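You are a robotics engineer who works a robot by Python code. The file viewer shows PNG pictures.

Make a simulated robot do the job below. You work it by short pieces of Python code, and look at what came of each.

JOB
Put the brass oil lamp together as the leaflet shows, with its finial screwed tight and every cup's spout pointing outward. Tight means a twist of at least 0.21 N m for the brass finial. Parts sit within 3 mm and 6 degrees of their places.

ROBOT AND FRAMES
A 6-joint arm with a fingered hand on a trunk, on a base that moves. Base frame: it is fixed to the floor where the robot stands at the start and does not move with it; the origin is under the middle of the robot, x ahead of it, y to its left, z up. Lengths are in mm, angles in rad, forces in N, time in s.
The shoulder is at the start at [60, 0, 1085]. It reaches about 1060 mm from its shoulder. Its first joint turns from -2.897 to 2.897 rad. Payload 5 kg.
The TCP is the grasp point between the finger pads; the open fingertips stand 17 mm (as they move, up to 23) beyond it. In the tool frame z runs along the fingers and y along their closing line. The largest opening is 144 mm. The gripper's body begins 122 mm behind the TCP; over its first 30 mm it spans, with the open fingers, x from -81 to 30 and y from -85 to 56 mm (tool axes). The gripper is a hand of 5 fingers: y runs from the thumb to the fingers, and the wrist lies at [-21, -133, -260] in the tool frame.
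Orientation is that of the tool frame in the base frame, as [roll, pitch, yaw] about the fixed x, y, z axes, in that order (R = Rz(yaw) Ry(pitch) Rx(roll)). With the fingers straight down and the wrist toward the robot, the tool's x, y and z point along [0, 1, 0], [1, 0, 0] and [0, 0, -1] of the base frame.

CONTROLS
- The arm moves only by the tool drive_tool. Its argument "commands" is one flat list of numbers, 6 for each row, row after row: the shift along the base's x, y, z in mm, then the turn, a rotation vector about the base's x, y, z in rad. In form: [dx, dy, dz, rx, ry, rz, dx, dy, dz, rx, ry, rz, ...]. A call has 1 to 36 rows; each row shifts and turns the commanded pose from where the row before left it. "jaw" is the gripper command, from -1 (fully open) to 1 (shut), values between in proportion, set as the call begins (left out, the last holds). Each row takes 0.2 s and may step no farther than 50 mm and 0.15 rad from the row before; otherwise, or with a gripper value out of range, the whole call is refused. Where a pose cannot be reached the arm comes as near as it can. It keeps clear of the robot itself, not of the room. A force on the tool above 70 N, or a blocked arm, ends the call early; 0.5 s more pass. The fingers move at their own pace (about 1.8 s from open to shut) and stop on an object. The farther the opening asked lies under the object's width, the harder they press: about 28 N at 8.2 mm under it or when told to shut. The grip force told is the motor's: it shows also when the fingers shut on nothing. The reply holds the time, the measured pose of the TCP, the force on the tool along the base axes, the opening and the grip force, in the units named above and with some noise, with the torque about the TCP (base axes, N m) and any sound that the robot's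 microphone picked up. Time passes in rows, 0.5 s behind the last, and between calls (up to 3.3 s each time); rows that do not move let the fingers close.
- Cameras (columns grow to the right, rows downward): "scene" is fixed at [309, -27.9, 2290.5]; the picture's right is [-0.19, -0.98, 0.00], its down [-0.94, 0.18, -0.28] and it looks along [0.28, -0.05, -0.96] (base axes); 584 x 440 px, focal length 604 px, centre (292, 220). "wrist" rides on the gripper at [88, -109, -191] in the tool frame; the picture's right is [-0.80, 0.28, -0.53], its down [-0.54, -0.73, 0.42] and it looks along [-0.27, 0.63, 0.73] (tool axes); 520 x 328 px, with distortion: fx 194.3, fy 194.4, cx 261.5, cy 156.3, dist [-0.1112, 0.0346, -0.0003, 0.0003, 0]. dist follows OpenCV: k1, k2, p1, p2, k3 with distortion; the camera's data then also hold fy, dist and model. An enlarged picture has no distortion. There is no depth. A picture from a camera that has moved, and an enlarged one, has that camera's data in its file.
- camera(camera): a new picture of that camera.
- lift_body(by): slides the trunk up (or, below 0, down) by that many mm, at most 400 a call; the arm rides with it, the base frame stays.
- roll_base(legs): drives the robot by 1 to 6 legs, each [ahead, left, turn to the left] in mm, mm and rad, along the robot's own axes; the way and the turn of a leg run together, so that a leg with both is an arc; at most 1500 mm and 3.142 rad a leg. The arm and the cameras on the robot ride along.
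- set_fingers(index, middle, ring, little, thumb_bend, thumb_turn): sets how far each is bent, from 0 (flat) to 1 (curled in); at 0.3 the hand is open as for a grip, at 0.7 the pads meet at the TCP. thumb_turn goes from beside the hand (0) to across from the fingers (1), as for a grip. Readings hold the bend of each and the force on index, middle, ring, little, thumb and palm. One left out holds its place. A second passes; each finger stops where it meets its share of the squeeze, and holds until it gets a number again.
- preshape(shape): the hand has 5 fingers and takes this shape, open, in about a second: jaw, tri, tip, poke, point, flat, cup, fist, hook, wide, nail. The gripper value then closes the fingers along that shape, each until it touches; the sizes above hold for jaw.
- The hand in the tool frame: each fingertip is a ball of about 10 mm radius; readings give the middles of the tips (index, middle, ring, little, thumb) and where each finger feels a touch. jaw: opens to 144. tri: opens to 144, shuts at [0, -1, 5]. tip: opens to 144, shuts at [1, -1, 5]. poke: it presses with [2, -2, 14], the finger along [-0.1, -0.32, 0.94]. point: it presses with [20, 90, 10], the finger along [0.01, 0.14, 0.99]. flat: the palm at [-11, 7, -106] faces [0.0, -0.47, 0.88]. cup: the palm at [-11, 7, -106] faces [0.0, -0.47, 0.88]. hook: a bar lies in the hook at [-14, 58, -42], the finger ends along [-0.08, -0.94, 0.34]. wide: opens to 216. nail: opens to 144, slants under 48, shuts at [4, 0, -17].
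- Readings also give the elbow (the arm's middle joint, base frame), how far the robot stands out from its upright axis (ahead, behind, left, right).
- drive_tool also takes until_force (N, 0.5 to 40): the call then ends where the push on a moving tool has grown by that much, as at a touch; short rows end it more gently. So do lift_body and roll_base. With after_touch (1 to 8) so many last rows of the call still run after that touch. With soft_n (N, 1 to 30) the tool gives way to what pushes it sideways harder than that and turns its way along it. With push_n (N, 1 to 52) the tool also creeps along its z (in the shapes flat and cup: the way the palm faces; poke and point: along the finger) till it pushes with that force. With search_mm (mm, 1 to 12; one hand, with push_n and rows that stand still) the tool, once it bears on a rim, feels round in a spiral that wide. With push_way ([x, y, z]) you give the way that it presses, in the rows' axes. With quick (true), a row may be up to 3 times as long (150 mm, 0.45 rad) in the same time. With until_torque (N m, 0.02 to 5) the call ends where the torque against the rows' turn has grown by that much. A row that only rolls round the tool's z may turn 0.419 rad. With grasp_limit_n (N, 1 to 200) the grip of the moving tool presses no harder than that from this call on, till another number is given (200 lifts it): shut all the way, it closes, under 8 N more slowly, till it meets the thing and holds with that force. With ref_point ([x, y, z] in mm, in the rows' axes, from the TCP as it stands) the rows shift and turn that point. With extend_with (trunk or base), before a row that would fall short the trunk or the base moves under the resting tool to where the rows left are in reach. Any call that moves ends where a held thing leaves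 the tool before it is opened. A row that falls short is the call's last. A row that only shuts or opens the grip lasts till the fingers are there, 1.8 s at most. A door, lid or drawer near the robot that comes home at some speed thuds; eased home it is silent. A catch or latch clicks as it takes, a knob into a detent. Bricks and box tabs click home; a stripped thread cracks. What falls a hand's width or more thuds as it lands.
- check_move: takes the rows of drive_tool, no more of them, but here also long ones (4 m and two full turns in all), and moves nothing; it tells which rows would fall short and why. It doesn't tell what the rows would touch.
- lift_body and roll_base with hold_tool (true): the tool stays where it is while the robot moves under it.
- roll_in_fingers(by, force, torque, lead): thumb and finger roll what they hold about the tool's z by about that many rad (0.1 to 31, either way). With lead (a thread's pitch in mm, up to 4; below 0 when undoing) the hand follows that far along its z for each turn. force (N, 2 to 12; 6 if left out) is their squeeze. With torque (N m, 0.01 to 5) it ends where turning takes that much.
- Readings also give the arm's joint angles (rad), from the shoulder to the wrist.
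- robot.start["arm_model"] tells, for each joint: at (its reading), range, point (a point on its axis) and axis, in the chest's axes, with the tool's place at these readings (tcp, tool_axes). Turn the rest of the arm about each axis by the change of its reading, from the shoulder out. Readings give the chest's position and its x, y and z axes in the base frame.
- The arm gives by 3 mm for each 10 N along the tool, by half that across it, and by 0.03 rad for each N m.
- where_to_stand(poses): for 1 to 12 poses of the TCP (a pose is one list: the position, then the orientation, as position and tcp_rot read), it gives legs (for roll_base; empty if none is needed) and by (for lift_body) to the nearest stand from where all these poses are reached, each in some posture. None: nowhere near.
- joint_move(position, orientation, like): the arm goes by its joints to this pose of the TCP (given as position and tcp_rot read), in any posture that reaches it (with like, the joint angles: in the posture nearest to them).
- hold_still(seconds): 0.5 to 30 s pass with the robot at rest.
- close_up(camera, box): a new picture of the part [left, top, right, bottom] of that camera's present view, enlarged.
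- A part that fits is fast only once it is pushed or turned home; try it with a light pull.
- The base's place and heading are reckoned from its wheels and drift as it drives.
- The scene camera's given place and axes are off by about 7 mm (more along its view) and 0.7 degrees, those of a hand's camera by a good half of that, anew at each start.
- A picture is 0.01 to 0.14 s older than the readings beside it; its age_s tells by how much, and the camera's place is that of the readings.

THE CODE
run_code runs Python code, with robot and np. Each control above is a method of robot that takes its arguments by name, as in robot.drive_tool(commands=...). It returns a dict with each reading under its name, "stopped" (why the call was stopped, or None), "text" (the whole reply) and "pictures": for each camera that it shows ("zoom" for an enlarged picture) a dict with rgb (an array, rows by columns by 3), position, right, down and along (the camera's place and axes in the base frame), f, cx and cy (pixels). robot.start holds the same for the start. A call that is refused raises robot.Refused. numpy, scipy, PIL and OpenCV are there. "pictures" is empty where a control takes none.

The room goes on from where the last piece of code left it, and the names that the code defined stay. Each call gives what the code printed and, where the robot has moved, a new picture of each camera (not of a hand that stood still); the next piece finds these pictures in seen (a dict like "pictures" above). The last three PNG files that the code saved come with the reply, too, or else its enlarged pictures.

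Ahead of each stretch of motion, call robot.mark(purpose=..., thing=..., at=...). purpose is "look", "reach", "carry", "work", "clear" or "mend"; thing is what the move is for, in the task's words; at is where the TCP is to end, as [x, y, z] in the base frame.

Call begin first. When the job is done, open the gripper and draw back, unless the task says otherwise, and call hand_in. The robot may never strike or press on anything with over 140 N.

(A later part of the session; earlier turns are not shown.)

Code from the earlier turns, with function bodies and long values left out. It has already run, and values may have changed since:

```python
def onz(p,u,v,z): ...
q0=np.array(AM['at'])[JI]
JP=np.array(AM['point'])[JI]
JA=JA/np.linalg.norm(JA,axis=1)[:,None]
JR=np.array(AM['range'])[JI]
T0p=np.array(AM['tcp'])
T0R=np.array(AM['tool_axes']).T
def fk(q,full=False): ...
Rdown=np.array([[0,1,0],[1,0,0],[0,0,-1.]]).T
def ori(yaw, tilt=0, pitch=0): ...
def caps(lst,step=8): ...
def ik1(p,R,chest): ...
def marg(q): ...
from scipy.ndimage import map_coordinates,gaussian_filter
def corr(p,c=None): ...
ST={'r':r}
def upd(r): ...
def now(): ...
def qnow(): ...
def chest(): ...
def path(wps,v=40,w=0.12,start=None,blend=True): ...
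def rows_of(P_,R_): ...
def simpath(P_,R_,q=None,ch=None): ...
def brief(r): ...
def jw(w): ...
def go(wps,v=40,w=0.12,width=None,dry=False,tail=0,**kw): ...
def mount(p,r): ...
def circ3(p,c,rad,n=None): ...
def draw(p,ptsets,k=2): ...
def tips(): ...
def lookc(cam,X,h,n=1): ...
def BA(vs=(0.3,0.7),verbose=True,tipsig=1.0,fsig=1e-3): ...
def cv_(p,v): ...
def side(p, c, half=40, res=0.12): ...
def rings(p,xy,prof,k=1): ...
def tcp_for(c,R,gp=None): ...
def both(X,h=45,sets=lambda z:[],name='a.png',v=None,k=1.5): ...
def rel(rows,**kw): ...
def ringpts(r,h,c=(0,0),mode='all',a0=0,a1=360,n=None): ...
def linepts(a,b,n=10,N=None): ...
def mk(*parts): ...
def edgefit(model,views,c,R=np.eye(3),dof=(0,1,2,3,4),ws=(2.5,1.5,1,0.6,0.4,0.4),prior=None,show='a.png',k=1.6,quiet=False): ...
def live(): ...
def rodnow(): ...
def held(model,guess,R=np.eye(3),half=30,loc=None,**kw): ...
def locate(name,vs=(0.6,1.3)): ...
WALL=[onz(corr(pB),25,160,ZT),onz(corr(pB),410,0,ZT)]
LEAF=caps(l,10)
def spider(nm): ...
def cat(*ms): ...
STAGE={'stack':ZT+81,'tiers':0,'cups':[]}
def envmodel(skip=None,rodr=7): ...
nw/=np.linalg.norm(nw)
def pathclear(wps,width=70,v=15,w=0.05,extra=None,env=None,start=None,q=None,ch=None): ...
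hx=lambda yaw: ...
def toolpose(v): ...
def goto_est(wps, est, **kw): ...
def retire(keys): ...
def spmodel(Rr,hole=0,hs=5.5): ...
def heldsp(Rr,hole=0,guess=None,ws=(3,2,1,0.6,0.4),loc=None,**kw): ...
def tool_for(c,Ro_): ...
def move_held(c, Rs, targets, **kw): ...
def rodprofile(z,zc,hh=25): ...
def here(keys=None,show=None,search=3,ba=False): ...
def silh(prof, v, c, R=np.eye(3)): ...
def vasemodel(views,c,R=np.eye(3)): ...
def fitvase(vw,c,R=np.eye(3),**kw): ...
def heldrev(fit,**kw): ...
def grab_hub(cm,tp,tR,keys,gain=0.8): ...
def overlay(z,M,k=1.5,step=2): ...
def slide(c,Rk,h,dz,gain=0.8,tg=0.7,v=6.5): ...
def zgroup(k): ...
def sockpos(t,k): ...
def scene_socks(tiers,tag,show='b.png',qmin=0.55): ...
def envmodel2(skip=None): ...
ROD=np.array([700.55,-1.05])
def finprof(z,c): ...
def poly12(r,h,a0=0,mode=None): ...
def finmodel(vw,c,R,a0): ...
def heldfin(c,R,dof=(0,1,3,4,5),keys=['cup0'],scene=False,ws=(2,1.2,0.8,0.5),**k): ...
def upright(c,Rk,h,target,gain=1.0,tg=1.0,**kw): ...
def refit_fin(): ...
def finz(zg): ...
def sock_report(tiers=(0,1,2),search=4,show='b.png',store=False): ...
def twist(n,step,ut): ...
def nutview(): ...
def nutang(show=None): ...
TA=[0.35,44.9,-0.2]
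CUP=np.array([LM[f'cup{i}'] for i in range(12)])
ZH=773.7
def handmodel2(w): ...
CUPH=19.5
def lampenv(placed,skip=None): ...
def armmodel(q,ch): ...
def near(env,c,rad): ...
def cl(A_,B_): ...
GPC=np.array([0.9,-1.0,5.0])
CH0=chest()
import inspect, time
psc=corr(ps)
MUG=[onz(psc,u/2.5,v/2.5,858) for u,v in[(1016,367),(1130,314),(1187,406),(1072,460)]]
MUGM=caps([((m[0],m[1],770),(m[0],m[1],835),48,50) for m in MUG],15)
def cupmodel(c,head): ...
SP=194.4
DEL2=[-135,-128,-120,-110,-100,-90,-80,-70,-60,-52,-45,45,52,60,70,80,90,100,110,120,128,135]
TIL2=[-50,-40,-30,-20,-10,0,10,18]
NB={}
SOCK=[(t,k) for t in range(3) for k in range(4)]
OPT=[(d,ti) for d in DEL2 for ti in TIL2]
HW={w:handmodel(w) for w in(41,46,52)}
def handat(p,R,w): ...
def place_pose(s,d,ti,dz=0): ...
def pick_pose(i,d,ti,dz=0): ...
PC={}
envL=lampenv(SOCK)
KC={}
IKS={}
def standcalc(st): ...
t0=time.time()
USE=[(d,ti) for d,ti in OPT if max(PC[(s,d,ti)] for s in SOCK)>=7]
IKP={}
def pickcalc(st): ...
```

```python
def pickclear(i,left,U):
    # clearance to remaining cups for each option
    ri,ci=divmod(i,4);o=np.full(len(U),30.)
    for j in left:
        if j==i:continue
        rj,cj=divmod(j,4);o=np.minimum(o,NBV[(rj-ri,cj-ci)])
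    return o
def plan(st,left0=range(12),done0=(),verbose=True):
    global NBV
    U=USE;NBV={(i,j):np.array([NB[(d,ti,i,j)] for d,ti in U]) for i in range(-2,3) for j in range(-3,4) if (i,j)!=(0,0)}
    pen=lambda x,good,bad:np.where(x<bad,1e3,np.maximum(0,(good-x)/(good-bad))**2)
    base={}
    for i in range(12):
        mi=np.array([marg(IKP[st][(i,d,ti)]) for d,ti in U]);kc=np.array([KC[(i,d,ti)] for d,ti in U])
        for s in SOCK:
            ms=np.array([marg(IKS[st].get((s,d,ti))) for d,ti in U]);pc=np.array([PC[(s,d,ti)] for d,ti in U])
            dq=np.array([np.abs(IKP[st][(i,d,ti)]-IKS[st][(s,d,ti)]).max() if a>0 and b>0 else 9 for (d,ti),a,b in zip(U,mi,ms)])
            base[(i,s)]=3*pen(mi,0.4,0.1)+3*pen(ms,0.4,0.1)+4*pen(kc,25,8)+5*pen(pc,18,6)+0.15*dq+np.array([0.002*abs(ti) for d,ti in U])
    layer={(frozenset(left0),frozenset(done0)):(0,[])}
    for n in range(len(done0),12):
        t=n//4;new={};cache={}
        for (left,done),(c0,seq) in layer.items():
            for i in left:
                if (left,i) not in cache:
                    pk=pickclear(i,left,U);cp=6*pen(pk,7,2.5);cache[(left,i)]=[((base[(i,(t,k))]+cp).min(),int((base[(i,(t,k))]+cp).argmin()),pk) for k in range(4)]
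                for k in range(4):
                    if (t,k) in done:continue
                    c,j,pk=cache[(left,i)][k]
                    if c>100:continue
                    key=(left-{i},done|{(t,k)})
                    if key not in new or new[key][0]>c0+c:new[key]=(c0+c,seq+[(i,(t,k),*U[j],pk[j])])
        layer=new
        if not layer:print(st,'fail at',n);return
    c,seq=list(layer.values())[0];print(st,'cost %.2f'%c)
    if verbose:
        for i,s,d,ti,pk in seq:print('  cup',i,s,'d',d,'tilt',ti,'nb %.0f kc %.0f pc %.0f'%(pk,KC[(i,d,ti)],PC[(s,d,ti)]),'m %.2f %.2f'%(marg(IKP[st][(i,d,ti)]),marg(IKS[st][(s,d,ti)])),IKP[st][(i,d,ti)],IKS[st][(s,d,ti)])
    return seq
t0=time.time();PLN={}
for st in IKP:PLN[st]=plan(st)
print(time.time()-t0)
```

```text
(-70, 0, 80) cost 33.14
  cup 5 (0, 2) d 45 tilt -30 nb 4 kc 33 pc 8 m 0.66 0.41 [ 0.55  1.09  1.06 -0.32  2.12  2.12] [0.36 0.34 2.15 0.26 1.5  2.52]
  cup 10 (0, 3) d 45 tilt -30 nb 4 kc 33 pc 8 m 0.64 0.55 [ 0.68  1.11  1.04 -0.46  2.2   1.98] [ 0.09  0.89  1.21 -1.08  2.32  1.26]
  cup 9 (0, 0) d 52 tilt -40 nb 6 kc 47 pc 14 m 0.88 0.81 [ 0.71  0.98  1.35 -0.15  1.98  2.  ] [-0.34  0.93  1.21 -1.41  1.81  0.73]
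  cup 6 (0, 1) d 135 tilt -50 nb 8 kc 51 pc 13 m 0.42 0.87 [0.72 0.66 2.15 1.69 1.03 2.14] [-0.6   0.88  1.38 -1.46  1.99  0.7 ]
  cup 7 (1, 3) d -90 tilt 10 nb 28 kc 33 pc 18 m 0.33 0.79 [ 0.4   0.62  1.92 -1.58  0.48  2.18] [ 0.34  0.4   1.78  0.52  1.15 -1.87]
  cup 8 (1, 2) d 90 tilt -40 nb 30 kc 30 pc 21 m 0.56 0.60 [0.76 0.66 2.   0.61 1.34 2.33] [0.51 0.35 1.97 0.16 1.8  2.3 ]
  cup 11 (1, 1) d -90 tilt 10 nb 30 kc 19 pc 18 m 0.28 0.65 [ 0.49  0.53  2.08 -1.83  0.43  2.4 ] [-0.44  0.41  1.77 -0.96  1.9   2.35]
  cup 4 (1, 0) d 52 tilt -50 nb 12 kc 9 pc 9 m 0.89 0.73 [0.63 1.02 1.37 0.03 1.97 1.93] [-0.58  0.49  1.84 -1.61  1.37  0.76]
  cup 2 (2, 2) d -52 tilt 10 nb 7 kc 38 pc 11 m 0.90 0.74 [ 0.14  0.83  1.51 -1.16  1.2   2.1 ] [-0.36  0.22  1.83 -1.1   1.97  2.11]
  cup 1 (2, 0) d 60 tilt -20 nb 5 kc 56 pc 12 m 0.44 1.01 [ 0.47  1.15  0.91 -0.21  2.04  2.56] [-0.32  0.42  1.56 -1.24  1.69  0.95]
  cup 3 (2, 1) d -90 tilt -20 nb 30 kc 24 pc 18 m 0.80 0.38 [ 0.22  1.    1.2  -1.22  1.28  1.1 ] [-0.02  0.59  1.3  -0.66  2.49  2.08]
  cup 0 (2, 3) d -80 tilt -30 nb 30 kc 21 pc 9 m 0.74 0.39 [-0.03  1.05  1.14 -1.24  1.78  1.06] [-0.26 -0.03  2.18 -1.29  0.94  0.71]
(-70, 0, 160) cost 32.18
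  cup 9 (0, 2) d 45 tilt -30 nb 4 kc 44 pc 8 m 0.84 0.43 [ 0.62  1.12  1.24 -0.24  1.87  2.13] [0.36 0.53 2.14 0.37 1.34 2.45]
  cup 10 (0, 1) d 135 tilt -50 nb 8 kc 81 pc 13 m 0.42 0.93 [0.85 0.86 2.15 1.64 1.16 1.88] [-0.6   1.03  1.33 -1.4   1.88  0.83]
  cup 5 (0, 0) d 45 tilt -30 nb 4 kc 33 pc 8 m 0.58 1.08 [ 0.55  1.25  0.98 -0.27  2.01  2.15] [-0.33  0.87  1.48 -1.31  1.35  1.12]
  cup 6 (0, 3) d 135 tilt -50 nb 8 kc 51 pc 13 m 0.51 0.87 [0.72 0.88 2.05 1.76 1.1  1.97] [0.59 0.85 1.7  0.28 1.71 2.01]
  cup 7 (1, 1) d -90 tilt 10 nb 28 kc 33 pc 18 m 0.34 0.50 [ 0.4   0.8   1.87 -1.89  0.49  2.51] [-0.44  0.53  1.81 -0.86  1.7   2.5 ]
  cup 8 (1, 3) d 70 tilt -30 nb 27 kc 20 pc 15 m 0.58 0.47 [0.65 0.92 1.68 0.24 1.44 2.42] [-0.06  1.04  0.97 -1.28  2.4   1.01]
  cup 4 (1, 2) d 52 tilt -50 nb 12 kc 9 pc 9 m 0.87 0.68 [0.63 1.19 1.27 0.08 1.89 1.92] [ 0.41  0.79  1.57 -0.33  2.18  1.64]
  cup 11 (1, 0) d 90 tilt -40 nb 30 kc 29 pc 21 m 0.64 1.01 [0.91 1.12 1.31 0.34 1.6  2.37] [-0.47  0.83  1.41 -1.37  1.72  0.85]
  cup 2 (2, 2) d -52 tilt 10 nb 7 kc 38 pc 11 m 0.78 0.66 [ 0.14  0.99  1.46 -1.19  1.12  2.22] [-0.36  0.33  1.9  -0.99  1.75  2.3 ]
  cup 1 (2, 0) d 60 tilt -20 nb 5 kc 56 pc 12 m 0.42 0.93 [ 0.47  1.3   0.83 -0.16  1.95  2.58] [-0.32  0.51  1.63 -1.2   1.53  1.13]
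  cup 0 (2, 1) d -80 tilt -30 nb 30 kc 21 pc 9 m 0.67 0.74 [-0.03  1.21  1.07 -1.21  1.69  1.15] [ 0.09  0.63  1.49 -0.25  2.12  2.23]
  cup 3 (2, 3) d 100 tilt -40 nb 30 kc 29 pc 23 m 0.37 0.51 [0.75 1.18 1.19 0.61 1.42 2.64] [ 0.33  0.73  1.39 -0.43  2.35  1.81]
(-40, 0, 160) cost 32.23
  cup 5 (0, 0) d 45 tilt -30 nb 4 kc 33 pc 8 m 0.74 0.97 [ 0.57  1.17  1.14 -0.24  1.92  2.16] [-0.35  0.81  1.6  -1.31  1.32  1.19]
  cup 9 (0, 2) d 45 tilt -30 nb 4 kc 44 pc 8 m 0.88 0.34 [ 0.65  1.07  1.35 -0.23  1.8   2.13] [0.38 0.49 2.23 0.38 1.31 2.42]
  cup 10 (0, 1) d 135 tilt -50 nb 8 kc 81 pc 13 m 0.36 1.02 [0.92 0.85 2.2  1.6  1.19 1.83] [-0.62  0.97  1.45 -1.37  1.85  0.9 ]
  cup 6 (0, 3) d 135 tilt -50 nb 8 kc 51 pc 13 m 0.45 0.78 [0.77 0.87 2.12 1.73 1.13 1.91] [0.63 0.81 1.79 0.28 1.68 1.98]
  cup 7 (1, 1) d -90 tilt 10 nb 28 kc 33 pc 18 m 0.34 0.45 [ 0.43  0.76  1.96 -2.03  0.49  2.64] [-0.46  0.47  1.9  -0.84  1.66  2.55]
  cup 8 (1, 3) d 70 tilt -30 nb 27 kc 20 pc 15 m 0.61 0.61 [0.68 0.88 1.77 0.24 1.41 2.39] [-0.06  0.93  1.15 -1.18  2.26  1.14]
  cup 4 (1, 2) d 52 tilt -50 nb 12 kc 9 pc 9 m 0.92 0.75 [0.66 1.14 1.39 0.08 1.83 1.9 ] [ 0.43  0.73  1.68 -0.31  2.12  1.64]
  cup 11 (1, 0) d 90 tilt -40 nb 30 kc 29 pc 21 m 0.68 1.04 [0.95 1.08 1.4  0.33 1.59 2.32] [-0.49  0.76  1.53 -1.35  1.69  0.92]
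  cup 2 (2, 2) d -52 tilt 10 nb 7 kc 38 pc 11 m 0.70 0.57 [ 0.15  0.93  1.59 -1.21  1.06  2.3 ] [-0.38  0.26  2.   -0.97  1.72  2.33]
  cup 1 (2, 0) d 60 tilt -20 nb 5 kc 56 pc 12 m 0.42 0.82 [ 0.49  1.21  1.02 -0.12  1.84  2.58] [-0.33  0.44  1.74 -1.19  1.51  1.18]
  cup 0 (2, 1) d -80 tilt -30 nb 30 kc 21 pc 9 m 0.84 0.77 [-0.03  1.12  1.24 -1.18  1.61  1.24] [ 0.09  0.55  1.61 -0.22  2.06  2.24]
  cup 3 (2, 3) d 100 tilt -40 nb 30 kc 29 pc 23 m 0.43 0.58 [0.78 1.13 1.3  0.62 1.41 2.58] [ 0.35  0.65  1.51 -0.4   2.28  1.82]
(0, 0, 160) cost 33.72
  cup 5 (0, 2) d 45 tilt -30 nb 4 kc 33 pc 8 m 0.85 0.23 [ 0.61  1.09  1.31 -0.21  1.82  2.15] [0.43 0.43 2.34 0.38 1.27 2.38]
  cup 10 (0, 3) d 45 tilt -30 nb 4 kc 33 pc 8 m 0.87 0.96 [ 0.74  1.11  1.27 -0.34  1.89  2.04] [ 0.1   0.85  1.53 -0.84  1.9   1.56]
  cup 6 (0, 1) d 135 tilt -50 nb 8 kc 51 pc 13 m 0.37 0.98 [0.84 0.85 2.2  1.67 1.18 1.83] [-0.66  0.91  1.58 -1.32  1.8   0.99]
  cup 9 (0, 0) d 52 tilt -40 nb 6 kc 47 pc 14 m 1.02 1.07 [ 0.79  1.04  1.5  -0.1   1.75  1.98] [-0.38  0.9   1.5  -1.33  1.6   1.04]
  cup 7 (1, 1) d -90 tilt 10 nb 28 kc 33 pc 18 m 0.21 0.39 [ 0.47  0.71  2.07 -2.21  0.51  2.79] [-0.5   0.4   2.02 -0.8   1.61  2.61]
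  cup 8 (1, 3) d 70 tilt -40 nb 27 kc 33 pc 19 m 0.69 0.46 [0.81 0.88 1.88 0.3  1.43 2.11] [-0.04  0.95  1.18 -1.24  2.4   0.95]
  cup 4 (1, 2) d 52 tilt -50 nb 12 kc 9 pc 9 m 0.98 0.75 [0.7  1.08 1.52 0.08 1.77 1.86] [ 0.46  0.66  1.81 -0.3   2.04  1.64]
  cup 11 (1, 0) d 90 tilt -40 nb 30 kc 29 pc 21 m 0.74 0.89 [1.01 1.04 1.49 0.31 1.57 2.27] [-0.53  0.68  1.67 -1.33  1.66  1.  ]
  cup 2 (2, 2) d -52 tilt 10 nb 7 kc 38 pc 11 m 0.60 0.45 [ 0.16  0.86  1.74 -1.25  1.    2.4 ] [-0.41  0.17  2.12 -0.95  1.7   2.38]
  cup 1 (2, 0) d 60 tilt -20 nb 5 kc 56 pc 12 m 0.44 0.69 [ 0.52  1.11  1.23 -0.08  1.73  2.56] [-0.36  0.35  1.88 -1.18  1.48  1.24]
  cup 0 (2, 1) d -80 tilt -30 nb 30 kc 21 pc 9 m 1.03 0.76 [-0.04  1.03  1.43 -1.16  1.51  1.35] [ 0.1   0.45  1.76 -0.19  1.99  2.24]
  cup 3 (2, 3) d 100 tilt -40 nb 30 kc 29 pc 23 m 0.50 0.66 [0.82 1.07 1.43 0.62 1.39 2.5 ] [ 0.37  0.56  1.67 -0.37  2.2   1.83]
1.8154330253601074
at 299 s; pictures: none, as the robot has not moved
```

```python
t0=time.time()
l=[]
for m in MUG:
    for b in np.arange(0,6.28,0.25):l.append(((m[0]+38*np.cos(b),m[1]+38*np.sin(b),780),(m[0]+38*np.cos(b),m[1]+38*np.sin(b),857),6,6))
MUGM=caps(l,12)
CM={s:cupmodel(sockpos(*s)+[0,0,CUPH],TA[s[0]]+90*s[1]) for s in SOCK}
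STAGE['cups']=[];bare=envmodel2()
DEL3=[-135,-128,-120,-110,-100,-90,-80,-70,-60,-52,-45,45,52,60,70,80,90,100,110,120,128,135]
USE=[(d,ti) for d,ti in OPT if max(PC[(s,d,ti)] for s in SOCK)>=6]
K0=np.zeros((12,len(USE)));KS={s:np.full((12,len(USE)),99.) for s in SOCK}
def sub(H,c,r):
    m=np.linalg.norm(H[0]-c,axis=1)-H[1]<r;return H[0][m],H[1][m]
def cl2(H,M,c,r):
    h=sub(H,c,r);return cl(h,M) if len(h[0]) else 99.
for i in range(12):
    for j,(d,ti) in enumerate(USE):
        H=cat(*[handat(*pick_pose(i,d,ti,dz),46) for dz in(0,25)])
        K0[i,j]=min(cl2(H,bare,np.r_[ROD,900],260),cl2(H,MUGM,np.array([800,-500,820]),260))
        for s in SOCK:KS[s][i,j]=cl2(H,CM[s],sockpos(*s),80)
P0={};PS={}
for s in SOCK:
    env=envmodel2(s);P0[s]=np.zeros(len(USE))
    for s2 in SOCK:PS[s,s2]=np.full(len(USE),99.)
    for j,(d,ti) in enumerate(USE):
        H=cat(*[handat(*place_pose(s,d,ti,dz),w) for dz,w in((0,52),(20,41))]);P0[s][j]=min(cl(H,env),cl2(H,MUGM,np.array([800,-500,820]),260))
        for s2 in SOCK:
            if s2!=s:PS[s,s2][j]=cl2(H,CM[s2],sockpos(*s2),80)
print(time.time()-t0)
for ti in(-50,-40,-30):
  for d in(52,60,120,128,135):
    if (d,ti) in USE:j=USE.index((d,ti));print(d,ti,np.round(K0[:,j]).astype(int),'L %.1f R %.1f N %.1f F %.1f'%tuple(NB[(d,ti,*a)] for a in[(0,-1),(0,1),(1,0),(-1,0)]))
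```

```text
10.477956533432007
52 -50 [ 26 -17 -17 -11  29 -10 -13 -21  64  48  38   0] L 5.2 R -5.0 N 1.5 F 15.3
60 -50 [ 17 -14   0   1  26  24   8 -16  62  73  50   9] L 2.5 R -7.0 N 6.0 F 20.2
120 -50 [-23  21  79  49 -13  29  86  50  34  64 110  53] L -6.3 R 2.1 N 4.9 F 20.5
128 -50 [-18  18  74  51 -20  22  77  55  28  56 104  54] L -3.9 R 4.8 N 1.1 F 15.5
135 -50 [-13  17  72  53 -18  14  70  59  23  50  99  57] L -2.6 R 8.2 N -1.6 F 11.1
52 -40 [23 14  9 -7 21 11  9 -3 50 48 40  1] L 5.8 R -1.9 N 6.5 F 15.7
60 -40 [15 15 20  1 20 30 13 -2 48 77 62  9] L 3.0 R -4.8 N 11.2 F 20.6
120 -40 [ -4  32  87  48 -19  31  88  49  31  62 110  53] L -4.1 R 2.7 N 10.3 F 21.1
128 -40 [  0  32  85  52 -16  24  81  54  26  55 105  55] L -1.5 R 5.4 N 5.9 F 16.1
135 -40 [  3  34  85  54 -11  17  76  58  20  50 101  57] L 1.1 R 8.7 N 2.1 F 11.7
52 -30 [21 52 43  2 15 43 46 15 36 61 51  6] L 7.1 R 0.5 N 10.2 F 16.6
60 -30 [14 50 42  5 14 52 41 14 34 83 68 11] L 4.4 R -2.6 N 15.8 F 21.6
120 -30 [ 15  44  97  46 -18  33  92  48  29  61 109  52] L -2.0 R 4.2 N 15.0 F 22.2
128 -30 [ 10  48  97  51 -19  29  87  52  23  55 107  55] L 0.9 R 6.7 N 9.7 F 17.2
at 299 s; pictures: none, as the robot has not moved
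```

```python
t0=time.time()
def pickcalc(st):
    ch=CH0+np.array(st,float);o=IKP.setdefault(st,{})
    for i in range(12):
        for j,(d,ti) in enumerate(USE):
            if o.get((i,d,ti)) is None:o[(i,d,ti)]=ik1(*pick_pose(i,d,ti),ch) if K0[i,j]>8 else None
for st in list(IKP):pickcalc(st)
def plan(st,left0=range(12),done0=(),verbose=True,gn=6,gp=16):
    global NBV
    U=USE;NBV={(i,j):np.array([NB[(d,ti,i,j)] for d,ti in U]) for i in range(-2,3) for j in range(-3,4) if (i,j)!=(0,0)}
    pen=lambda x,good,bad:np.where(x<bad,1e3,np.maximum(0,(good-x)/(good-bad))**2)
    base={}
    for i in range(12):
        mi=np.array([marg(IKP[st][(i,d,ti)]) for d,ti in U])
        for s in SOCK:
            ms=np.array([marg(IKS[st].get((s,d,ti))) for d,ti in U])
            dq=np.array([np.abs(IKP[st][(i,d,ti)]-IKS[st][(s,d,ti)]).max() if a>0 and b>0 else 9 for (d,ti),a,b in zip(U,mi,ms)])
            base[(i,s)]=3*pen(mi,0.35,0.08)+3*pen(ms,0.35,0.08)+0.15*dq+np.array([0.002*abs(ti) for d,ti in U])
    layer={(frozenset(left0),frozenset(done0)):(0,[])};C2={}
    for n in range(len(done0),12):
        t=n//4;new={};cache={}
        for (left,done),(c0,seq) in layer.items():
            if done not in C2:
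                kc=np.min([K0]+[KS[s] for s in done],0);pc={k:np.min([P0[t,k]]+[PS[(t,k),s] for s in done],0) for k in range(4)}
                C2[done]=(kc,pc,4*pen(kc,22,8),{k:5*pen(pc[k],gp,6) for k in range(4)})
            kc,pc,ck,cpl=C2[done]
            for i in left:
                if (left,i) not in cache:pk=pickclear(i,left,U);cache[(left,i)]=(pk,6*pen(pk,gn,2))
                pk,cp=cache[(left,i)]
                for k in range(4):
                    if (t,k) in done:continue
                    cc=base[(i,(t,k))]+cp+ck[i]+cpl[k];j=int(cc.argmin());c=cc[j]
                    if c>100:continue
                    key=(left-{i},done|{(t,k)})
                    if key not in new or new[key][0]>c0+c:new[key]=(c0+c,seq+[(i,(t,k),*U[j],pk[j],kc[i,j],pc[k][j])])
        layer=new
        if not layer:print(st,'fail at',n);return
    c,seq=list(layer.values())[0];print(st,'cost %.2f'%c)
    if verbose:
        for i,s,d,ti,pk,kc,pc in seq:print('  cup',i,s,'d',d,'tilt',ti,'nb %.0f kc %.0f pc %.0f'%(pk,kc,pc),'m %.2f %.2f'%(marg(IKP[st][(i,d,ti)]),marg(IKS[st][(s,d,ti)])),IKP[st][(i,d,ti)],IKS[st][(s,d,ti)])
    return seq
print(time.time()-t0)
for st in IKP:PLN[st]=plan(st)
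print(time.time()-t0)
```

```text
20.08302092552185
(-70, 0, 80) cost 21.11
  cup 5 (0, 2) d 45 tilt -30 nb 4 kc 42 pc 8 m 0.66 0.41 [ 0.55  1.09  1.06 -0.32  2.12  2.12] [0.36 0.34 2.15 0.26 1.5  2.52]
  cup 4 (0, 1) d 70 tilt -50 nb 13 kc 21 pc 29 m 0.92 0.30 [0.68 0.88 1.65 0.37 1.67 2.08] [-0.71  0.4   2.26 -1.97  1.07  1.21]
  cup 10 (0, 3) d 45 tilt -30 nb 4 kc 42 pc 8 m 0.64 0.55 [ 0.68  1.11  1.04 -0.46  2.2   1.98] [ 0.09  0.89  1.21 -1.08  2.32  1.26]
  cup 9 (0, 0) d 52 tilt -40 nb 6 kc 48 pc 14 m 0.88 0.81 [ 0.71  0.98  1.35 -0.15  1.98  2.  ] [-0.34  0.93  1.21 -1.41  1.81  0.73]
  cup 6 (1, 1) d 128 tilt -50 nb 5 kc 77 pc 12 m 0.49 0.24 [0.76 0.69 2.08 1.48 1.08 2.19] [-0.74  0.17  2.32 -1.7   1.25  0.96]
  cup 8 (1, 2) d 90 tilt -40 nb 30 kc 30 pc 21 m 0.56 0.60 [0.76 0.66 2.   0.61 1.34 2.33] [0.51 0.35 1.97 0.16 1.8  2.3 ]
  cup 7 (1, 3) d -90 tilt 10 nb 28 kc 37 pc 18 m 0.33 0.79 [ 0.4   0.62  1.92 -1.58  0.48  2.18] [ 0.34  0.4   1.78  0.52  1.15 -1.87]
  cup 11 (1, 0) d 80 tilt -40 nb 30 kc 28 pc 24 m 0.72 1.03 [0.89 1.04 1.23 0.11 1.87 2.29] [-0.5   0.62  1.54 -1.41  1.66  0.74]
  cup 2 (2, 2) d -52 tilt 10 nb 7 kc 38 pc 11 m 0.90 0.74 [ 0.14  0.83  1.51 -1.16  1.2   2.1 ] [-0.36  0.22  1.83 -1.1   1.97  2.11]
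  cup 1 (2, 0) d 60 tilt -20 nb 5 kc 70 pc 12 m 0.44 1.01 [ 0.47  1.15  0.91 -0.21  2.04  2.56] [-0.32  0.42  1.56 -1.24  1.69  0.95]
  cup 0 (2, 1) d -80 tilt -30 nb 30 kc 21 pc 9 m 0.74 0.51 [-0.03  1.05  1.14 -1.24  1.78  1.06] [ 0.09  0.54  1.42 -0.38  2.35  2.16]
  cup 3 (2, 3) d -80 tilt -10 nb 30 kc 23 pc 18 m 0.89 0.34 [ 0.24  0.94  1.29 -1.16  1.2   1.35] [-0.04 -0.15  2.23 -0.74  0.58  0.46]
(-70, 0, 160) cost 20.37
  cup 5 (0, 0) d 45 tilt -30 nb 4 kc 42 pc 8 m 0.58 1.08 [ 0.55  1.25  0.98 -0.27  2.01  2.15] [-0.33  0.87  1.48 -1.31  1.35  1.12]
  cup 8 (0, 1) d 128 tilt -50 nb 5 kc 28 pc 18 m 0.20 1.03 [0.73 0.82 2.37 1.72 1.25 1.66] [-0.63  0.98  1.43 -1.42  1.77  0.87]
  cup 4 (0, 2) d 52 tilt -50 nb 12 kc 29 pc 16 m 0.87 0.30 [0.63 1.19 1.27 0.08 1.89 1.92] [0.55 0.6  2.27 0.62 1.39 1.93]
  cup 9 (0, 3) d 128 tilt -50 nb 5 kc 56 pc 18 m 0.33 0.96 [0.82 0.84 2.23 1.58 1.2  1.8 ] [0.57 0.9  1.6  0.16 1.82 1.96]
  cup 10 (1, 0) d 120 tilt -30 nb 4 kc 99 pc 11 m 0.31 0.82 [0.83 0.84 1.85 0.92 1.06 2.69] [-0.37  0.9   1.22 -1.25  1.97  1.02]
  cup 6 (1, 1) d 128 tilt -50 nb 5 kc 77 pc 12 m 0.58 0.24 [0.76 0.9  1.99 1.55 1.12 2.03] [-0.74  0.38  2.32 -1.81  1.21  1.21]
  cup 7 (1, 2) d 110 tilt -40 nb 16 kc 43 pc 16 m 0.45 0.36 [0.83 1.03 1.51 0.8  1.26 2.56] [0.56 0.38 2.21 0.58 1.39 2.4 ]
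  cup 11 (1, 3) d 80 tilt -30 nb 30 kc 26 pc 15 m 0.54 0.33 [0.83 1.19 1.11 0.06 1.77 2.47] [-0.02  1.07  0.89 -1.3   2.54  1.02]
  cup 2 (2, 2) d -52 tilt 10 nb 7 kc 38 pc 11 m 0.78 0.66 [ 0.14  0.99  1.46 -1.19  1.12  2.22] [-0.36  0.33  1.9  -0.99  1.75  2.3 ]
  cup 1 (2, 0) d 60 tilt -20 nb 5 kc 70 pc 12 m 0.42 0.93 [ 0.47  1.3   0.83 -0.16  1.95  2.58] [-0.32  0.51  1.63 -1.2   1.53  1.13]
  cup 0 (2, 1) d -80 tilt -30 nb 30 kc 21 pc 9 m 0.67 0.74 [-0.03  1.21  1.07 -1.21  1.69  1.15] [ 0.09  0.63  1.49 -0.25  2.12  2.23]
  cup 3 (2, 3) d 100 tilt -40 nb 30 kc 35 pc 23 m 0.37 0.51 [0.75 1.18 1.19 0.61 1.42 2.64] [ 0.33  0.73  1.39 -0.43  2.35  1.81]
(-40, 0, 160) cost 21.34
  cup 5 (0, 2) d 45 tilt -30 nb 4 kc 42 pc 8 m 0.74 0.34 [ 0.57  1.17  1.14 -0.24  1.92  2.16] [0.38 0.49 2.23 0.38 1.31 2.42]
  cup 4 (0, 0) d 60 tilt -50 nb 6 kc 26 pc 21 m 0.97 0.56 [0.69 1.09 1.5  0.23 1.71 1.96] [-0.34  1.21  0.96 -1.5   2.08  0.6 ]
  cup 10 (0, 3) d 45 tilt -30 nb 4 kc 42 pc 8 m 0.70 0.84 [ 0.7   1.19  1.1  -0.36  1.99  2.03] [ 0.1   0.94  1.35 -0.9   2.03  1.48]
  cup 6 (0, 1) d 135 tilt -50 nb 8 kc 70 pc 13 m 0.45 1.02 [0.77 0.87 2.12 1.73 1.13 1.91] [-0.62  0.97  1.45 -1.37  1.85  0.9 ]
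  cup 9 (1, 0) d 52 tilt -50 nb 5 kc 48 pc 9 m 0.89 0.64 [ 0.8   1.17  1.32 -0.09  1.94  1.79] [-0.61  0.6   1.93 -1.65  1.32  0.99]
  cup 8 (1, 2) d 70 tilt -40 nb 30 kc 33 pc 19 m 0.79 0.69 [0.76 0.92 1.78 0.31 1.46 2.16] [ 0.46  0.57  1.87 -0.05  1.83  2.05]
  cup 7 (1, 1) d -90 tilt 10 nb 28 kc 37 pc 18 m 0.34 0.45 [ 0.43  0.76  1.96 -2.03  0.49  2.64] [-0.46  0.47  1.9  -0.84  1.66  2.55]
  cup 11 (1, 3) d 80 tilt -30 nb 30 kc 26 pc 15 m 0.57 0.50 [0.87 1.13 1.22 0.06 1.72 2.43] [-0.02  0.96  1.1  -1.16  2.36  1.17]
  cup 2 (2, 2) d -52 tilt 10 nb 7 kc 38 pc 11 m 0.70 0.57 [ 0.15  0.93  1.59 -1.21  1.06  2.3 ] [-0.38  0.26  2.   -0.97  1.72  2.33]
  cup 1 (2, 0) d 60 tilt -20 nb 5 kc 70 pc 12 m 0.42 0.82 [ 0.49  1.21  1.02 -0.12  1.84  2.58] [-0.33  0.44  1.74 -1.19  1.51  1.18]
  cup 0 (2, 1) d -80 tilt -30 nb 30 kc 21 pc 9 m 0.84 0.77 [-0.03  1.12  1.24 -1.18  1.61  1.24] [ 0.09  0.55  1.61 -0.22  2.06  2.24]
  cup 3 (2, 3) d 90 tilt -40 nb 30 kc 27 pc 27 m 0.49 0.45 [0.77 1.22 1.11 0.42 1.6  2.51] [ 0.3   0.7   1.42 -0.59  2.41  1.64]
(0, 0, 160) cost 21.28
  cup 0 (0, 2) d 45 tilt -30 nb 4 kc 26 pc 8 m 0.74 0.23 [ 0.47  1.09  1.3  -0.09  1.77  2.26] [0.43 0.43 2.34 0.38 1.27 2.38]
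  cup 5 (0, 0) d 45 tilt -30 nb 4 kc 42 pc 8 m 0.85 0.82 [ 0.61  1.09  1.31 -0.21  1.82  2.15] [-0.38  0.73  1.74 -1.31  1.28  1.27]
  cup 1 (0, 1) d 128 tilt -50 nb 5 kc 18 pc 18 m 0.39 0.90 [0.66 0.85 2.18 1.73 1.16 1.85] [-0.7   0.87  1.66 -1.35  1.71  1.02]
  cup 4 (0, 3) d 60 tilt -50 nb 6 kc 26 pc 21 m 0.94 0.46 [0.73 1.04 1.62 0.22 1.66 1.91] [ 0.27  1.08  1.23 -0.92  2.4   1.14]
  cup 6 (1, 0) d 120 tilt -30 nb 4 kc 92 pc 11 m 0.34 1.02 [0.82 0.82 1.91 0.95 1.04 2.66] [-0.41  0.72  1.53 -1.16  1.84  1.19]
  cup 7 (1, 2) d 90 tilt -40 nb 14 kc 25 pc 21 m 0.65 0.39 [0.91 1.09 1.4  0.37 1.56 2.35] [0.59 0.39 2.18 0.22 1.59 2.18]
  cup 2 (1, 3) d 128 tilt -50 nb 5 kc 74 pc 12 m 0.53 0.33 [0.75 0.89 2.04 1.59 1.13 1.98] [ 0.31  0.98  1.22 -0.68  2.53  1.35]
  cup 3 (1, 1) d -90 tilt 10 nb 30 kc 23 pc 18 m 0.36 0.39 [ 0.38  0.78  1.91 -1.92  0.51  2.56] [-0.5   0.4   2.02 -0.8   1.61  2.61]
  cup 10 (2, 2) d -52 tilt 10 nb 7 kc 33 pc 11 m 0.31 0.45 [ 0.28  0.7   2.12 -1.49  0.83  2.69] [-0.41  0.17  2.12 -0.95  1.7   2.38]
  cup 11 (2, 1) d -80 tilt -10 nb 30 kc 22 pc 25 m 0.63 0.41 [ 0.41  0.75  1.94 -1.48  0.8   1.94] [-0.06  0.46  1.69 -0.37  1.98  2.59]
  cup 9 (2, 0) d 60 tilt -20 nb 5 kc 73 pc 12 m 0.54 0.69 [ 0.68  0.92  1.61 -0.09  1.54  2.47] [-0.36  0.35  1.88 -1.18  1.48  1.24]
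  cup 8 (2, 3) d 70 tilt -40 nb 30 kc 33 pc 18 m 0.69 0.39 [0.81 0.88 1.88 0.3  1.43 2.11] [ 0.21  0.68  1.47 -0.85  2.47  1.37]
23.657883644104004
at 299 s; pictures: none, as the robot has not moved
```

```python
print(JP,JA,q0,T0p,T0R)
print(ST['r']['text'][-900:])
t0=time.time()
for st in[(0,0,80),(0,0,0)]:
    if st not in IKS:standcalc(st)
    pickcalc(st);PLN[st]=plan(st)
print(time.time()-t0)
print(LEAF[0].min(0),LEAF[0].max(0),WALL,nw,ZH)
```

```text
[[  59.7    0.9 -171.4]
 [  59.6    1.1    0.3]
 [ 117.3 -142.5  320.8]
 [ 168.2 -269.5  314.8]
 [ 266.4 -514.2  223.5]
 [ 308.5 -514.3  167.6]] [[ 0.   -0.   -1.  ]
 [ 0.93  0.37 -0.  ]
 [ 0.93  0.37 -0.  ]
 [ 0.35 -0.88 -0.33]
 [ 0.97 -0.22  0.1 ]
 [ 0.6  -0.   -0.8 ]] [ 1.19  0.34  1.56  0.33  1.27 -1.83] [ 399.7 -493.2  -36.7] [[ 0.  1. -0.]
 [ 1. -0. -0.]
 [-0. -0. -1.]]
time_s: 299.1
position: [713.1, -59.0, 1004.5]
tcp_rot: [3.125, -0.239, 1.574]
wrist_force: [-3.3, -0.7, 0.1]
mean force: [-3.21, -0.61, 0.2]
ft_torque: [-0.03, 0.03, 0.05]
width: 42.7
grip_force: 0.1
shape: tip
bend: [0.58, 0.93, 0.95, 0.96, 0.58, 1.0]
finger forces: [0.0, 0.1, 0.1, 0.1, 3.4, 0.0]
fingertips: [[1.2, 30.6, 6.7], [-12.3, -6.1, -67.3], [-36.2, -9.7, -78.7], [-51.5, -11.2, -88.7], [0.4, -32.0, 3.9]]
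touch: [-, -, -, -, [-0.4, -22.4, 4.4]]
joint angles: [0.365, -0.321, 0.0, 2.269, 0.426, 0.84, -0.897]
elbow: [207.4, 0.5, 1364.6]
joints allow a turn about the tool's z of: [0.175, -1.745]
trunk travel left (down, up): [-425.0, 165.0]
robot x, y, heading: [217.6, -25.7, -0.003]
stands out: [563.0, 319.0, 319.0, 319.0]
chest position: [217.1, -26.8, 1015.7]
chest axes: [[1.0, -0.0017, 0.0], [0.0017, 1.0, -0.0002], [0.0, 0.0002, 1.0]]
(0, 0, 80) cost 22.32
  cup 5 (0, 2) d 45 tilt -30 nb 4 kc 42 pc 8 m 0.88 0.21 [ 0.61  0.93  1.38 -0.27  1.94  2.13] [0.43 0.2  2.35 0.25 1.47 2.45]
  cup 4 (0, 0) d 60 tilt -50 nb 6 kc 26 pc 21 m 0.86 0.78 [0.73 0.85 1.71 0.17 1.76 1.93] [-0.36  0.95  1.24 -1.49  2.08  0.62]
  cup 10 (0, 3) d 45 tilt -30 nb 4 kc 42 pc 8 m 0.85 0.78 [ 0.74  0.95  1.33 -0.4   2.01  2.  ] [ 0.1   0.71  1.54 -0.94  2.08  1.43]
  cup 6 (0, 1) d 128 tilt -50 nb 5 kc 77 pc 18 m 0.34 0.86 [0.88 0.63 2.22 1.4  1.15 2.07] [-0.7   0.71  1.7  -1.39  1.83  0.88]
  cup 9 (1, 0) d 52 tilt -50 nb 5 kc 48 pc 9 m 0.88 0.53 [ 0.85  0.94  1.53 -0.15  1.99  1.75] [-0.66  0.37  2.04 -1.6   1.4   0.84]
  cup 8 (1, 2) d 70 tilt -40 nb 30 kc 33 pc 19 m 0.62 0.59 [0.81 0.68 1.95 0.22 1.55 2.15] [ 0.5   0.34  1.98 -0.16  1.99  2.  ]
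  cup 11 (1, 3) d 80 tilt -30 nb 30 kc 26 pc 15 m 0.61 0.43 [0.92 0.91 1.41 0.   1.78 2.39] [-0.02  0.74  1.29 -1.21  2.43  1.12]
  cup 7 (1, 1) d -90 tilt 10 nb 28 kc 37 pc 18 m 0.30 0.55 [ 0.47  0.51  2.13 -1.87  0.45  2.45] [-0.5   0.26  1.99 -0.89  1.84  2.45]
  cup 2 (2, 2) d -52 tilt 10 nb 7 kc 38 pc 11 m 0.76 0.53 [ 0.16  0.69  1.79 -1.2   1.09  2.24] [-0.41  0.05  2.04 -1.06  1.95  2.18]
  cup 3 (2, 3) d 100 tilt -40 nb 30 kc 35 pc 23 m 0.44 0.40 [0.82 0.9  1.5  0.56 1.46 2.56] [ 0.37  0.45  1.61 -0.54  2.46  1.72]
  cup 1 (2, 0) d 60 tilt -20 nb 5 kc 70 pc 12 m 0.45 0.76 [ 0.52  0.95  1.28 -0.14  1.84  2.55] [-0.36  0.25  1.8  -1.22  1.65  1.04]
  cup 0 (2, 1) d -80 tilt -30 nb 30 kc 21 pc 9 m 1.08 0.64 [-0.04  0.87  1.49 -1.18  1.61  1.24] [ 0.1   0.35  1.7  -0.31  2.22  2.19]
(0, 0, 0) cost 22.76
  cup 5 (0, 2) d 45 tilt -30 nb 4 kc 42 pc 8 m 0.76 0.25 [ 0.61  0.8   1.39 -0.35  2.1   2.08] [0.43 0.02 2.31 0.12 1.7  2.5 ]
  cup 4 (0, 0) d 60 tilt -50 nb 6 kc 26 pc 21 m 0.81 0.65 [0.73 0.69 1.75 0.1  1.89 1.95] [-0.36  0.84  1.24 -1.58  2.21  0.45]
  cup 10 (0, 3) d 45 tilt -30 nb 4 kc 42 pc 8 m 0.68 0.55 [ 0.74  0.82  1.35 -0.5   2.19  1.93] [ 0.1   0.59  1.51 -1.09  2.31  1.26]
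  cup 6 (0, 1) d 128 tilt -50 nb 5 kc 77 pc 18 m 0.29 0.87 [0.88 0.4  2.27 1.28 1.13 2.29] [-0.7   0.57  1.7  -1.46  1.96  0.71]
  cup 9 (1, 0) d 52 tilt -50 nb 5 kc 48 pc 9 m 0.73 0.57 [ 0.85  0.78  1.58 -0.22  2.13  1.73] [-0.66  0.23  1.99 -1.57  1.49  0.63]
  cup 7 (1, 1) d -90 tilt 10 nb 28 kc 37 pc 18 m 0.31 0.66 [ 0.47  0.32  2.13 -1.43  0.46  1.97] [-0.5   0.15  1.9  -1.03  2.1   2.26]
  cup 8 (1, 3) d 70 tilt -30 nb 30 kc 20 pc 15 m 0.60 0.24 [0.73 0.48 1.95 0.07 1.66 2.4 ] [-0.07  0.64  1.25 -1.47  2.63  0.79]
  cup 11 (1, 2) d 80 tilt -40 nb 30 kc 28 pc 24 m 0.80 0.56 [0.98 0.8  1.46 0.02 1.94 2.2 ] [ 0.55  0.15  2.01 -0.14  2.13  2.09]
  cup 2 (2, 2) d -52 tilt 10 nb 7 kc 38 pc 11 m 0.77 0.64 [ 0.16  0.54  1.79 -1.16  1.2   2.07] [-0.41 -0.02  1.91 -1.23  2.22  1.94]
  cup 3 (2, 1) d -80 tilt -20 nb 30 kc 23 pc 16 m 1.01 0.35 [ 0.25  0.76  1.41 -1.21  1.42  1.12] [ 0.02  0.29  1.54 -0.59  2.51  2.21]
  cup 1 (2, 0) d 60 tilt -20 nb 5 kc 70 pc 12 m 0.47 0.89 [ 0.52  0.83  1.29 -0.21  1.99  2.53] [-0.36  0.18  1.68 -1.29  1.84  0.84]
  cup 0 (2, 3) d -80 tilt -30 nb 30 kc 21 pc 9 m 1.06 0.33 [-0.04  0.73  1.5  -1.22  1.74  1.11] [-0.32 -0.32  2.24 -1.2   1.14  0.44]
35.88949203491211
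[887.35  27.85 762.18] [1131.64  471.28 1032.27] [array([1187.71,   59.02,  762.18]), array([1235.83, -134.46,  762.18])] [0.97 0.24 0.  ] 773.7
at 299 s; pictures: none, as the robot has not moved
```

```python
a0,b0,pt0,ax0=fk(np.zeros(6),True);print(a0,b0,pt0,ax0)
Wt=b0.T@(pt0[4]-a0);print(Wt)
def rotb(ax,th):
    K=np.array([[0,-ax[2],ax[1]],[ax[2],0,-ax[0]],[-ax[1],ax[0],0.]]);th=th[...,None,None]
    return np.eye(3)+np.sin(th)*K+(1-np.cos(th))*(K@K)
SH=pt0[1];Uv=pt0[2]-pt0[1];Fv=pt0[4]-pt0[2]
LU=np.hypot(Uv[0],Uv[2]);LF=np.hypot(Fv[0],Fv[2]);aU=np.arctan2(Uv[0],Uv[2]);aF=np.arctan2(Fv[0],Fv[2]);print(LU,LF,aU,aF)
def ikb(P,R,ch):
    W=P+R@Wt-ch-SH;d=np.linalg.norm(W,axis=-1);q1=-np.arctan2(W[...,1],W[...,0])
    ce=(d*d-LU**2-LF**2)/(2*LU*LF);el=np.arccos(np.clip(ce,-1,1));q3=el-(aF-aU)
    q2=np.arccos(W[...,2]/d)-np.arctan2(LF*np.sin(el),LU+LF*np.cos(el))-aU
    R3=rotb(ax0[0],q1)@rotb(ax0[1],q2+q3);M=np.swapaxes(R3,-1,-2)@R@b0.T
    return q1,q2,q3,M,ce,R3
p,R=pick_pose(5,45,-30);o=ikb(p,R,CH0);print(o[:3],ik1(p,R,CH0))
```

```text
[ 109.45   23.47 1052.34] [[-0.  -0.8  0.6]
 [ 1.   0.   0. ]
 [-0.   0.6  0.8]] [[  59.7     0.9  -171.4 ]
 [  59.6     1.04    0.3 ]
 [  98.64    1.45  354.06]
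 [  59.52    1.54  485.31]
 [  59.49    1.85  764.34]
 [  59.44    1.92  834.32]] [[ 0.   -0.   -1.  ]
 [ 0.    1.   -0.  ]
 [ 0.    1.   -0.  ]
 [-0.    0.    1.  ]
 [-0.    0.87  0.5 ]
 [-0.    0.    1.  ]]
[ -21.34 -133.35 -260.14]
355.9077557637125 412.1380038035136 0.1098968287906984 -0.09512508503784033
(np.float64(0.6089915593566695), np.float64(0.7952435640778449), np.float64(1.3934067941313606)) [ 0.61  0.8   1.39 -0.35  2.1   2.08]
at 299 s; pictures: none, as the robot has not moved
```

```python
from scipy.ndimage import distance_transform_edt
from scipy.interpolate import BSpline
wrap=lambda a:(a+np.pi)%(2*np.pi)-np.pi
def ikb(P,R,ch):
    W=P+R@Wt-ch-SH;d=np.linalg.norm(W,axis=-1);q1=-np.arctan2(W[...,1],W[...,0])
    ce=(d*d-LU**2-LF**2)/(2*LU*LF);el=np.arccos(np.clip(ce,-1,1));q3=el-(aF-aU)
    q2=np.arccos(W[...,2]/d)-np.arctan2(LF*np.sin(el),LU+LF*np.cos(el))-aU
    R3=rotb(ax0[0],q1)@rotb(ax0[1],q2+q3);M=np.swapaxes(R3,-1,-2)@R@b0.T
    c5=(M[...,2,2]-0.25)/0.75;q5=np.arccos(np.clip(c5,-1,1));R5=rotb(ax0[4],q5)
    q4=wrap(np.arctan2(M[...,1,2],M[...,0,2])-np.arctan2(R5[...,1,2],R5[...,0,2]))
    q6=wrap(np.arctan2(R5[...,2,1],R5[...,2,0])-np.arctan2(M[...,2,1],M[...,2,0]))
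    Q=np.stack([q1,q2,q3,q4,q5,q6],-1)
    E=ch+SH+(rotb(ax0[0],q1)@rotb(ax0[1],q2))@Uv
    return Q,np.maximum(0,np.abs(ce)-1)+np.maximum(0,-1-c5),E,W+ch+SH
print(ikb(p,R,CH0)[0])
def orib(yaw,tilt,pitch):
    r=np.radians;return rotb(np.array([0,0,1.]),r(yaw))@rotb(np.array([0,1.,0]),-r(pitch))@rotb(np.array([1.,0,0]),r(tilt))@Rdown
print(np.abs(orib(np.array(30.),np.array(-20.),np.array(3.))-ori(30,-20,3)).max())
G0=np.array([400,-720,750.]);GS=4.;GN=(190,300,130)
GX,GY,GZ=[G0[i]+GS*np.arange(GN[i]) for i in range(3)]
def addfield(F,M,rng=70):
    for c,r in zip(*M):
        lo=np.maximum(((c-r-rng-G0)/GS).astype(int),0);hi=np.minimum(((c+r+rng-G0)/GS).astype(int)+2,GN)
        if (hi<=lo).any():continue
        d=np.sqrt(((GX[lo[0]:hi[0]]-c[0])**2)[:,None,None]+((GY[lo[1]:hi[1]]-c[1])**2)[None,:,None]+((GZ[lo[2]:hi[2]]-c[2])**2)[None,None,:])-r
        v=F[lo[0]:hi[0],lo[1]:hi[1],lo[2]:hi[2]];np.minimum(v,d,out=v)
    return F
t0=time.time()
F0=np.full(GN,70,np.float32);addfield(F0,bare);addfield(F0,MUGM)
F0=np.minimum(F0,(GZ-ZH)[None,None,:]).astype(np.float32)
F0=np.minimum(F0,((WALL[0][0]-GX)[:,None]*nw[0]+(WALL[0][1]-GY)[None,:]*nw[1])[:,:,None]).astype(np.float32)
# second leaflet on the neighbouring table
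L2=[onz(psc,930/2.5,197/2.5,762),onz(psc,1245/2.5,62/2.5,762)];print(L2)
addfield(F0,caps([(L2[0]+[0,0,h]+nw*h*0.3,L2[1]+[0,0,h]+nw*h*0.3,20,20) for h in range(10,300,25)],25))
def field(left,placed):
    F=F0.copy()
    for i in left:addfield(F,cupmodel(CUP[i],SP))
    for s in placed:addfield(F,CM[s])
    return F
def fdist(F,X):
    return map_coordinates(F,((X.reshape(-1,3)-G0)/GS).T,order=1,mode='constant',cval=70).reshape(X.shape[:-1])
F=field(range(12),[]);print(time.time()-t0,len(HW[41][0]))
```

```text
[ 0.61  0.8   1.39 -0.35  2.1   2.08]
2.220446049250313e-16
[array([1113.05, -438.02,  762.  ]), array([1213.26, -842.57,  762.  ])]
3.1134512424468994 189
at 299 s; pictures: none, as the robot has not moved
```

```python
def addfield(F,M,rng=90):
    for c,r in zip(*M):
        lo=np.maximum(((c-r-rng-G0)/GS).astype(int),0);hi=np.minimum(((c+r+rng-G0)/GS).astype(int)+2,GN)
        if (hi<=lo).any():continue
        d=np.sqrt(((GX[lo[0]:hi[0]]-c[0])**2)[:,None,None]+((GY[lo[1]:hi[1]]-c[1])**2)[None,:,None]+((GZ[lo[2]:hi[2]]-c[2])**2)[None,None,:])-r
        v=F[lo[0]:hi[0],lo[1]:hi[1],lo[2]:hi[2]];np.minimum(v,d,out=v)
    return F
def fdist(F,X):
    return map_coordinates(F,((X.reshape(-1,3)-G0)/GS).T,order=1,mode='constant',cval=90).reshape(X.shape[:-1])
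F0=np.full(GN,90,np.float32);addfield(F0,bare);addfield(F0,MUGM)
F0=np.minimum(F0,(GZ-ZH)[None,None,:]).astype(np.float32)
F0=np.minimum(F0,((WALL[0][0]-GX)[:,None]*nw[0]+(WALL[0][1]-GY)[None,:]*nw[1])[:,:,None]).astype(np.float32)
addfield(F0,caps([(L2[0]+[0,0,h]+nw*h*0.3,L2[1]+[0,0,h]+nw*h*0.3,20,20) for h in range(10,300,25)],25))
PEG=33.
def heldmodel(d,ti):
    R=ori(-d,ti,1);P_=[[14*np.cos(b),14*np.sin(b),-2] for b in np.arange(0,6.28,0.785)]+[[24,0,1],[0,0,-10],[0,0,3-PEG+4]];r=[7.5]*8+[6,8,4]
    return np.array(P_)@R+GPC,np.array(r,float)
def poses(S):
    R=orib(S[...,3],S[...,4],np.ones(S.shape[:-1]));return S[...,:3]-R@GPC,R
def basis(n,m):
    k=np.r_[[0]*3,np.linspace(0,1,n-2),[1]*3];return BSpline(k,np.eye(n),3)(np.linspace(0,1,m))
def evalS(S,F,H,ch):
    P_,R=poses(S);Q,bad,E,W=ikb(P_,R,ch)
    X=P_[...,None,:]+np.einsum('...ij,kj->...ki',R,H[0]);c=(fdist(F,X)-H[1]).min(-1)
    A=E[...,None,:]+(W-E)[...,None,:]*np.linspace(0.2,0.9,5)[:,None];c=np.minimum(c,(fdist(F,A)-50).min(-1))
    body=(np.linalg.norm(X[...,::6,:2]-ch[:2],axis=-1)-H[1][::6]).min(-1)-200
    m=np.minimum(np.minimum((Q-JR[:,0]).min(-1),(JR[:,1]-Q).min(-1)),np.minimum(Q[...,4]-0.15,Q[...,2]-0.4))-bad*3
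    dp=np.linalg.norm(np.diff(P_,axis=-2),axis=-1);da=np.radians(np.linalg.norm(np.diff(S[...,3:],axis=-2),axis=-1));dq=np.abs(np.diff(Q,axis=-2)).max(-1)
    dt=((dp/45)**4+(da/0.13)**4+(dq/0.17)**4)**0.25
    return c,m,dt,dp,da,body,Q
def planpath(s0,s1,F,H,ch,hold=False,d0=(0,0,1),d1=(0,0,1),want=28,seed=0,its=45,nv=3,verbose=True,slope=0.3):
    s0=np.array(s0,float);s1=np.array(s1,float);rs=np.random.RandomState(seed);n=nv+4;B=basis(n,44)
    d0=np.r_[np.array(d0,float)/np.linalg.norm(d0),0,0];d1=np.r_[np.array(d1,float)/np.linalg.norm(d1),0,0]
    def ctrl(x):
        V=x[:,2:].reshape(len(x),nv,5).copy()
        if hold:V[...,4]=s0[4]
        o=np.ones((len(x),1));l=np.clip(x[:,:2],14,120)
        return np.concatenate([(o*s0)[:,None],(s0+l[:,:1]*d0)[:,None],V,(s1+l[:,1:]*d1)[:,None],(o*s1)[:,None]],1)
    def cost(x,full=False):
        S=B@ctrl(x);c,m,dt,dp,da,body,Q=evalS(S,F,H,ch);L=np.c_[np.zeros(len(x)),np.cumsum(dp+150*da,1)]
        req=np.minimum(want,np.minimum(c[:,:1]-1+slope*L,c[:,-1:]-1+slope*(L[:,-1:]-L)));mr=np.minimum(0.3,np.minimum(m[:,0],m[:,-1])-0.02)[:,None]
        v=np.maximum(0,req-c);acc=np.diff(S*[1,1,1,3,3],2,axis=1)
        J=dt.sum(1)+0.25*v.max(1)**2+0.03*(v**2).sum(1)+300*(np.maximum(0,mr-m)**2).sum(1)+0.01*(np.maximum(0,-body)**2).sum(1)+dp.sum(1)/150+0.003*(acc**2).sum((1,2))+2*np.maximum(0,dt-1.2).sum(1)
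        return (J,S,c,m,dt,v,Q) if full else J
    u=np.linspace(0,1,nv+2)[1:-1,None];cand=[]
    for up in(30,120,220,330):
        for off in[(0,0),(120,0),(-120,0),(0,-120),(0,120),(160,-80),(-160,80),(160,80)]:
            for sh in(0.5,1,2):
                V=s0+(s1-s0)*u;V[:,3]=s0[3]+(s1[3]-s0[3])*u[:,0]**sh;V[:,:3]+=np.r_[off,up]*np.sin(np.pi*u)**0.5;cand.append(np.r_[35,35,V.ravel()])
    cand=np.array(cand);J=cost(cand);best=None
    for x0 in cand[np.argsort(J)[[0,4]]]:
        sg=np.r_[10,10,np.tile([45,45,45,15,8],nv)];C=np.diag(sg**2.);mu=x0.copy();bx=x0;bj=cost(x0[None])[0]
        for it in range(its):
            X=rs.multivariate_normal(mu,C,48);Jx=cost(X);o=np.argsort(Jx)[:12];w=np.log(12.5)-np.log(np.arange(1,13));w/=w.sum()
            D=X[o]-mu;mu=w@X[o];C=0.78*C+0.22*(D.T*w)@D
            if Jx[o[0]]<bj:bj,bx=Jx[o[0]],X[o[0]]
        if best is None or bj<best[0]:best=(bj,bx)
    J,S,c,m,dt,v,Q=cost(best[1][None],True)
    if verbose:print('J %.1f rows %.1f viol %.1f minmarg %.2f zmax %.0f c'%(J[0],dt.sum(),v.max(),m.min(),S[0,:,2].max()),np.round(c[0,::3]).astype(int).tolist())
    return ctrl(best[1][None])[0]
def pickS(i,d,ti,dz=0):return np.r_[CUP[i]+[0,0,-3+dz],SP-d,ti]
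def placeS(s,d,ti,dz=0):
    y=TA[s[0]]+90*s[1]-d;y=(y+170)%360-170
    return np.r_[sockpos(*s)+[0,0,CUPH-3+dz],y,ti]
def fixyaw(S,ch):
    # choose the winding of the yaw that matches the wrist's joint
    S=np.array(S,float);Q=ikb(*poses(S),ch)[0];ref=np.degrees(Q[3]+Q[5]-Q[0])+YOFF
    S[3]+=360*np.round((ref-S[3])/360);return S
for st in[(0,0,160)]:
    ch=CH0+st
    for i,s,d,ti,*_ in PLN[st]:
        for S in(pickS(i,d,ti),placeS(s,d,ti)):
            Q=ikb(*poses(S),ch)[0];print(np.round(S[3:]),np.round(np.degrees(Q[3]+Q[5]-Q[0])),end='   ')
        print()
```

```text
[149. -30.] 97.0   [135. -30.] 133.0   
[149. -30.] 77.0   [-45. -30.] 20.0   
[ 66. -50.] 168.0   [-38. -50.] 21.0   
[134. -50.] 80.0   [-150.  -50.] -3.0   
[ 74. -30.] 160.0   [-75. -30.] 25.0   
[104. -40.] 104.0   [135. -40.] 104.0   
[ 66. -50.] 162.0   [187. -50.] 21.0   
[284.  10.] 15.0   [-135.   10.] 133.0   
[246.  10.] 53.0   [-128.   10.] 106.0   
[274. -10.] 3.0   [170. -10.] 131.0   
[134. -20.] 97.0   [-60. -20.] 24.0   
[124. -40.] 91.0   [-160.  -40.] 18.0
at 299 s; pictures: none, as the robot has not moved
```

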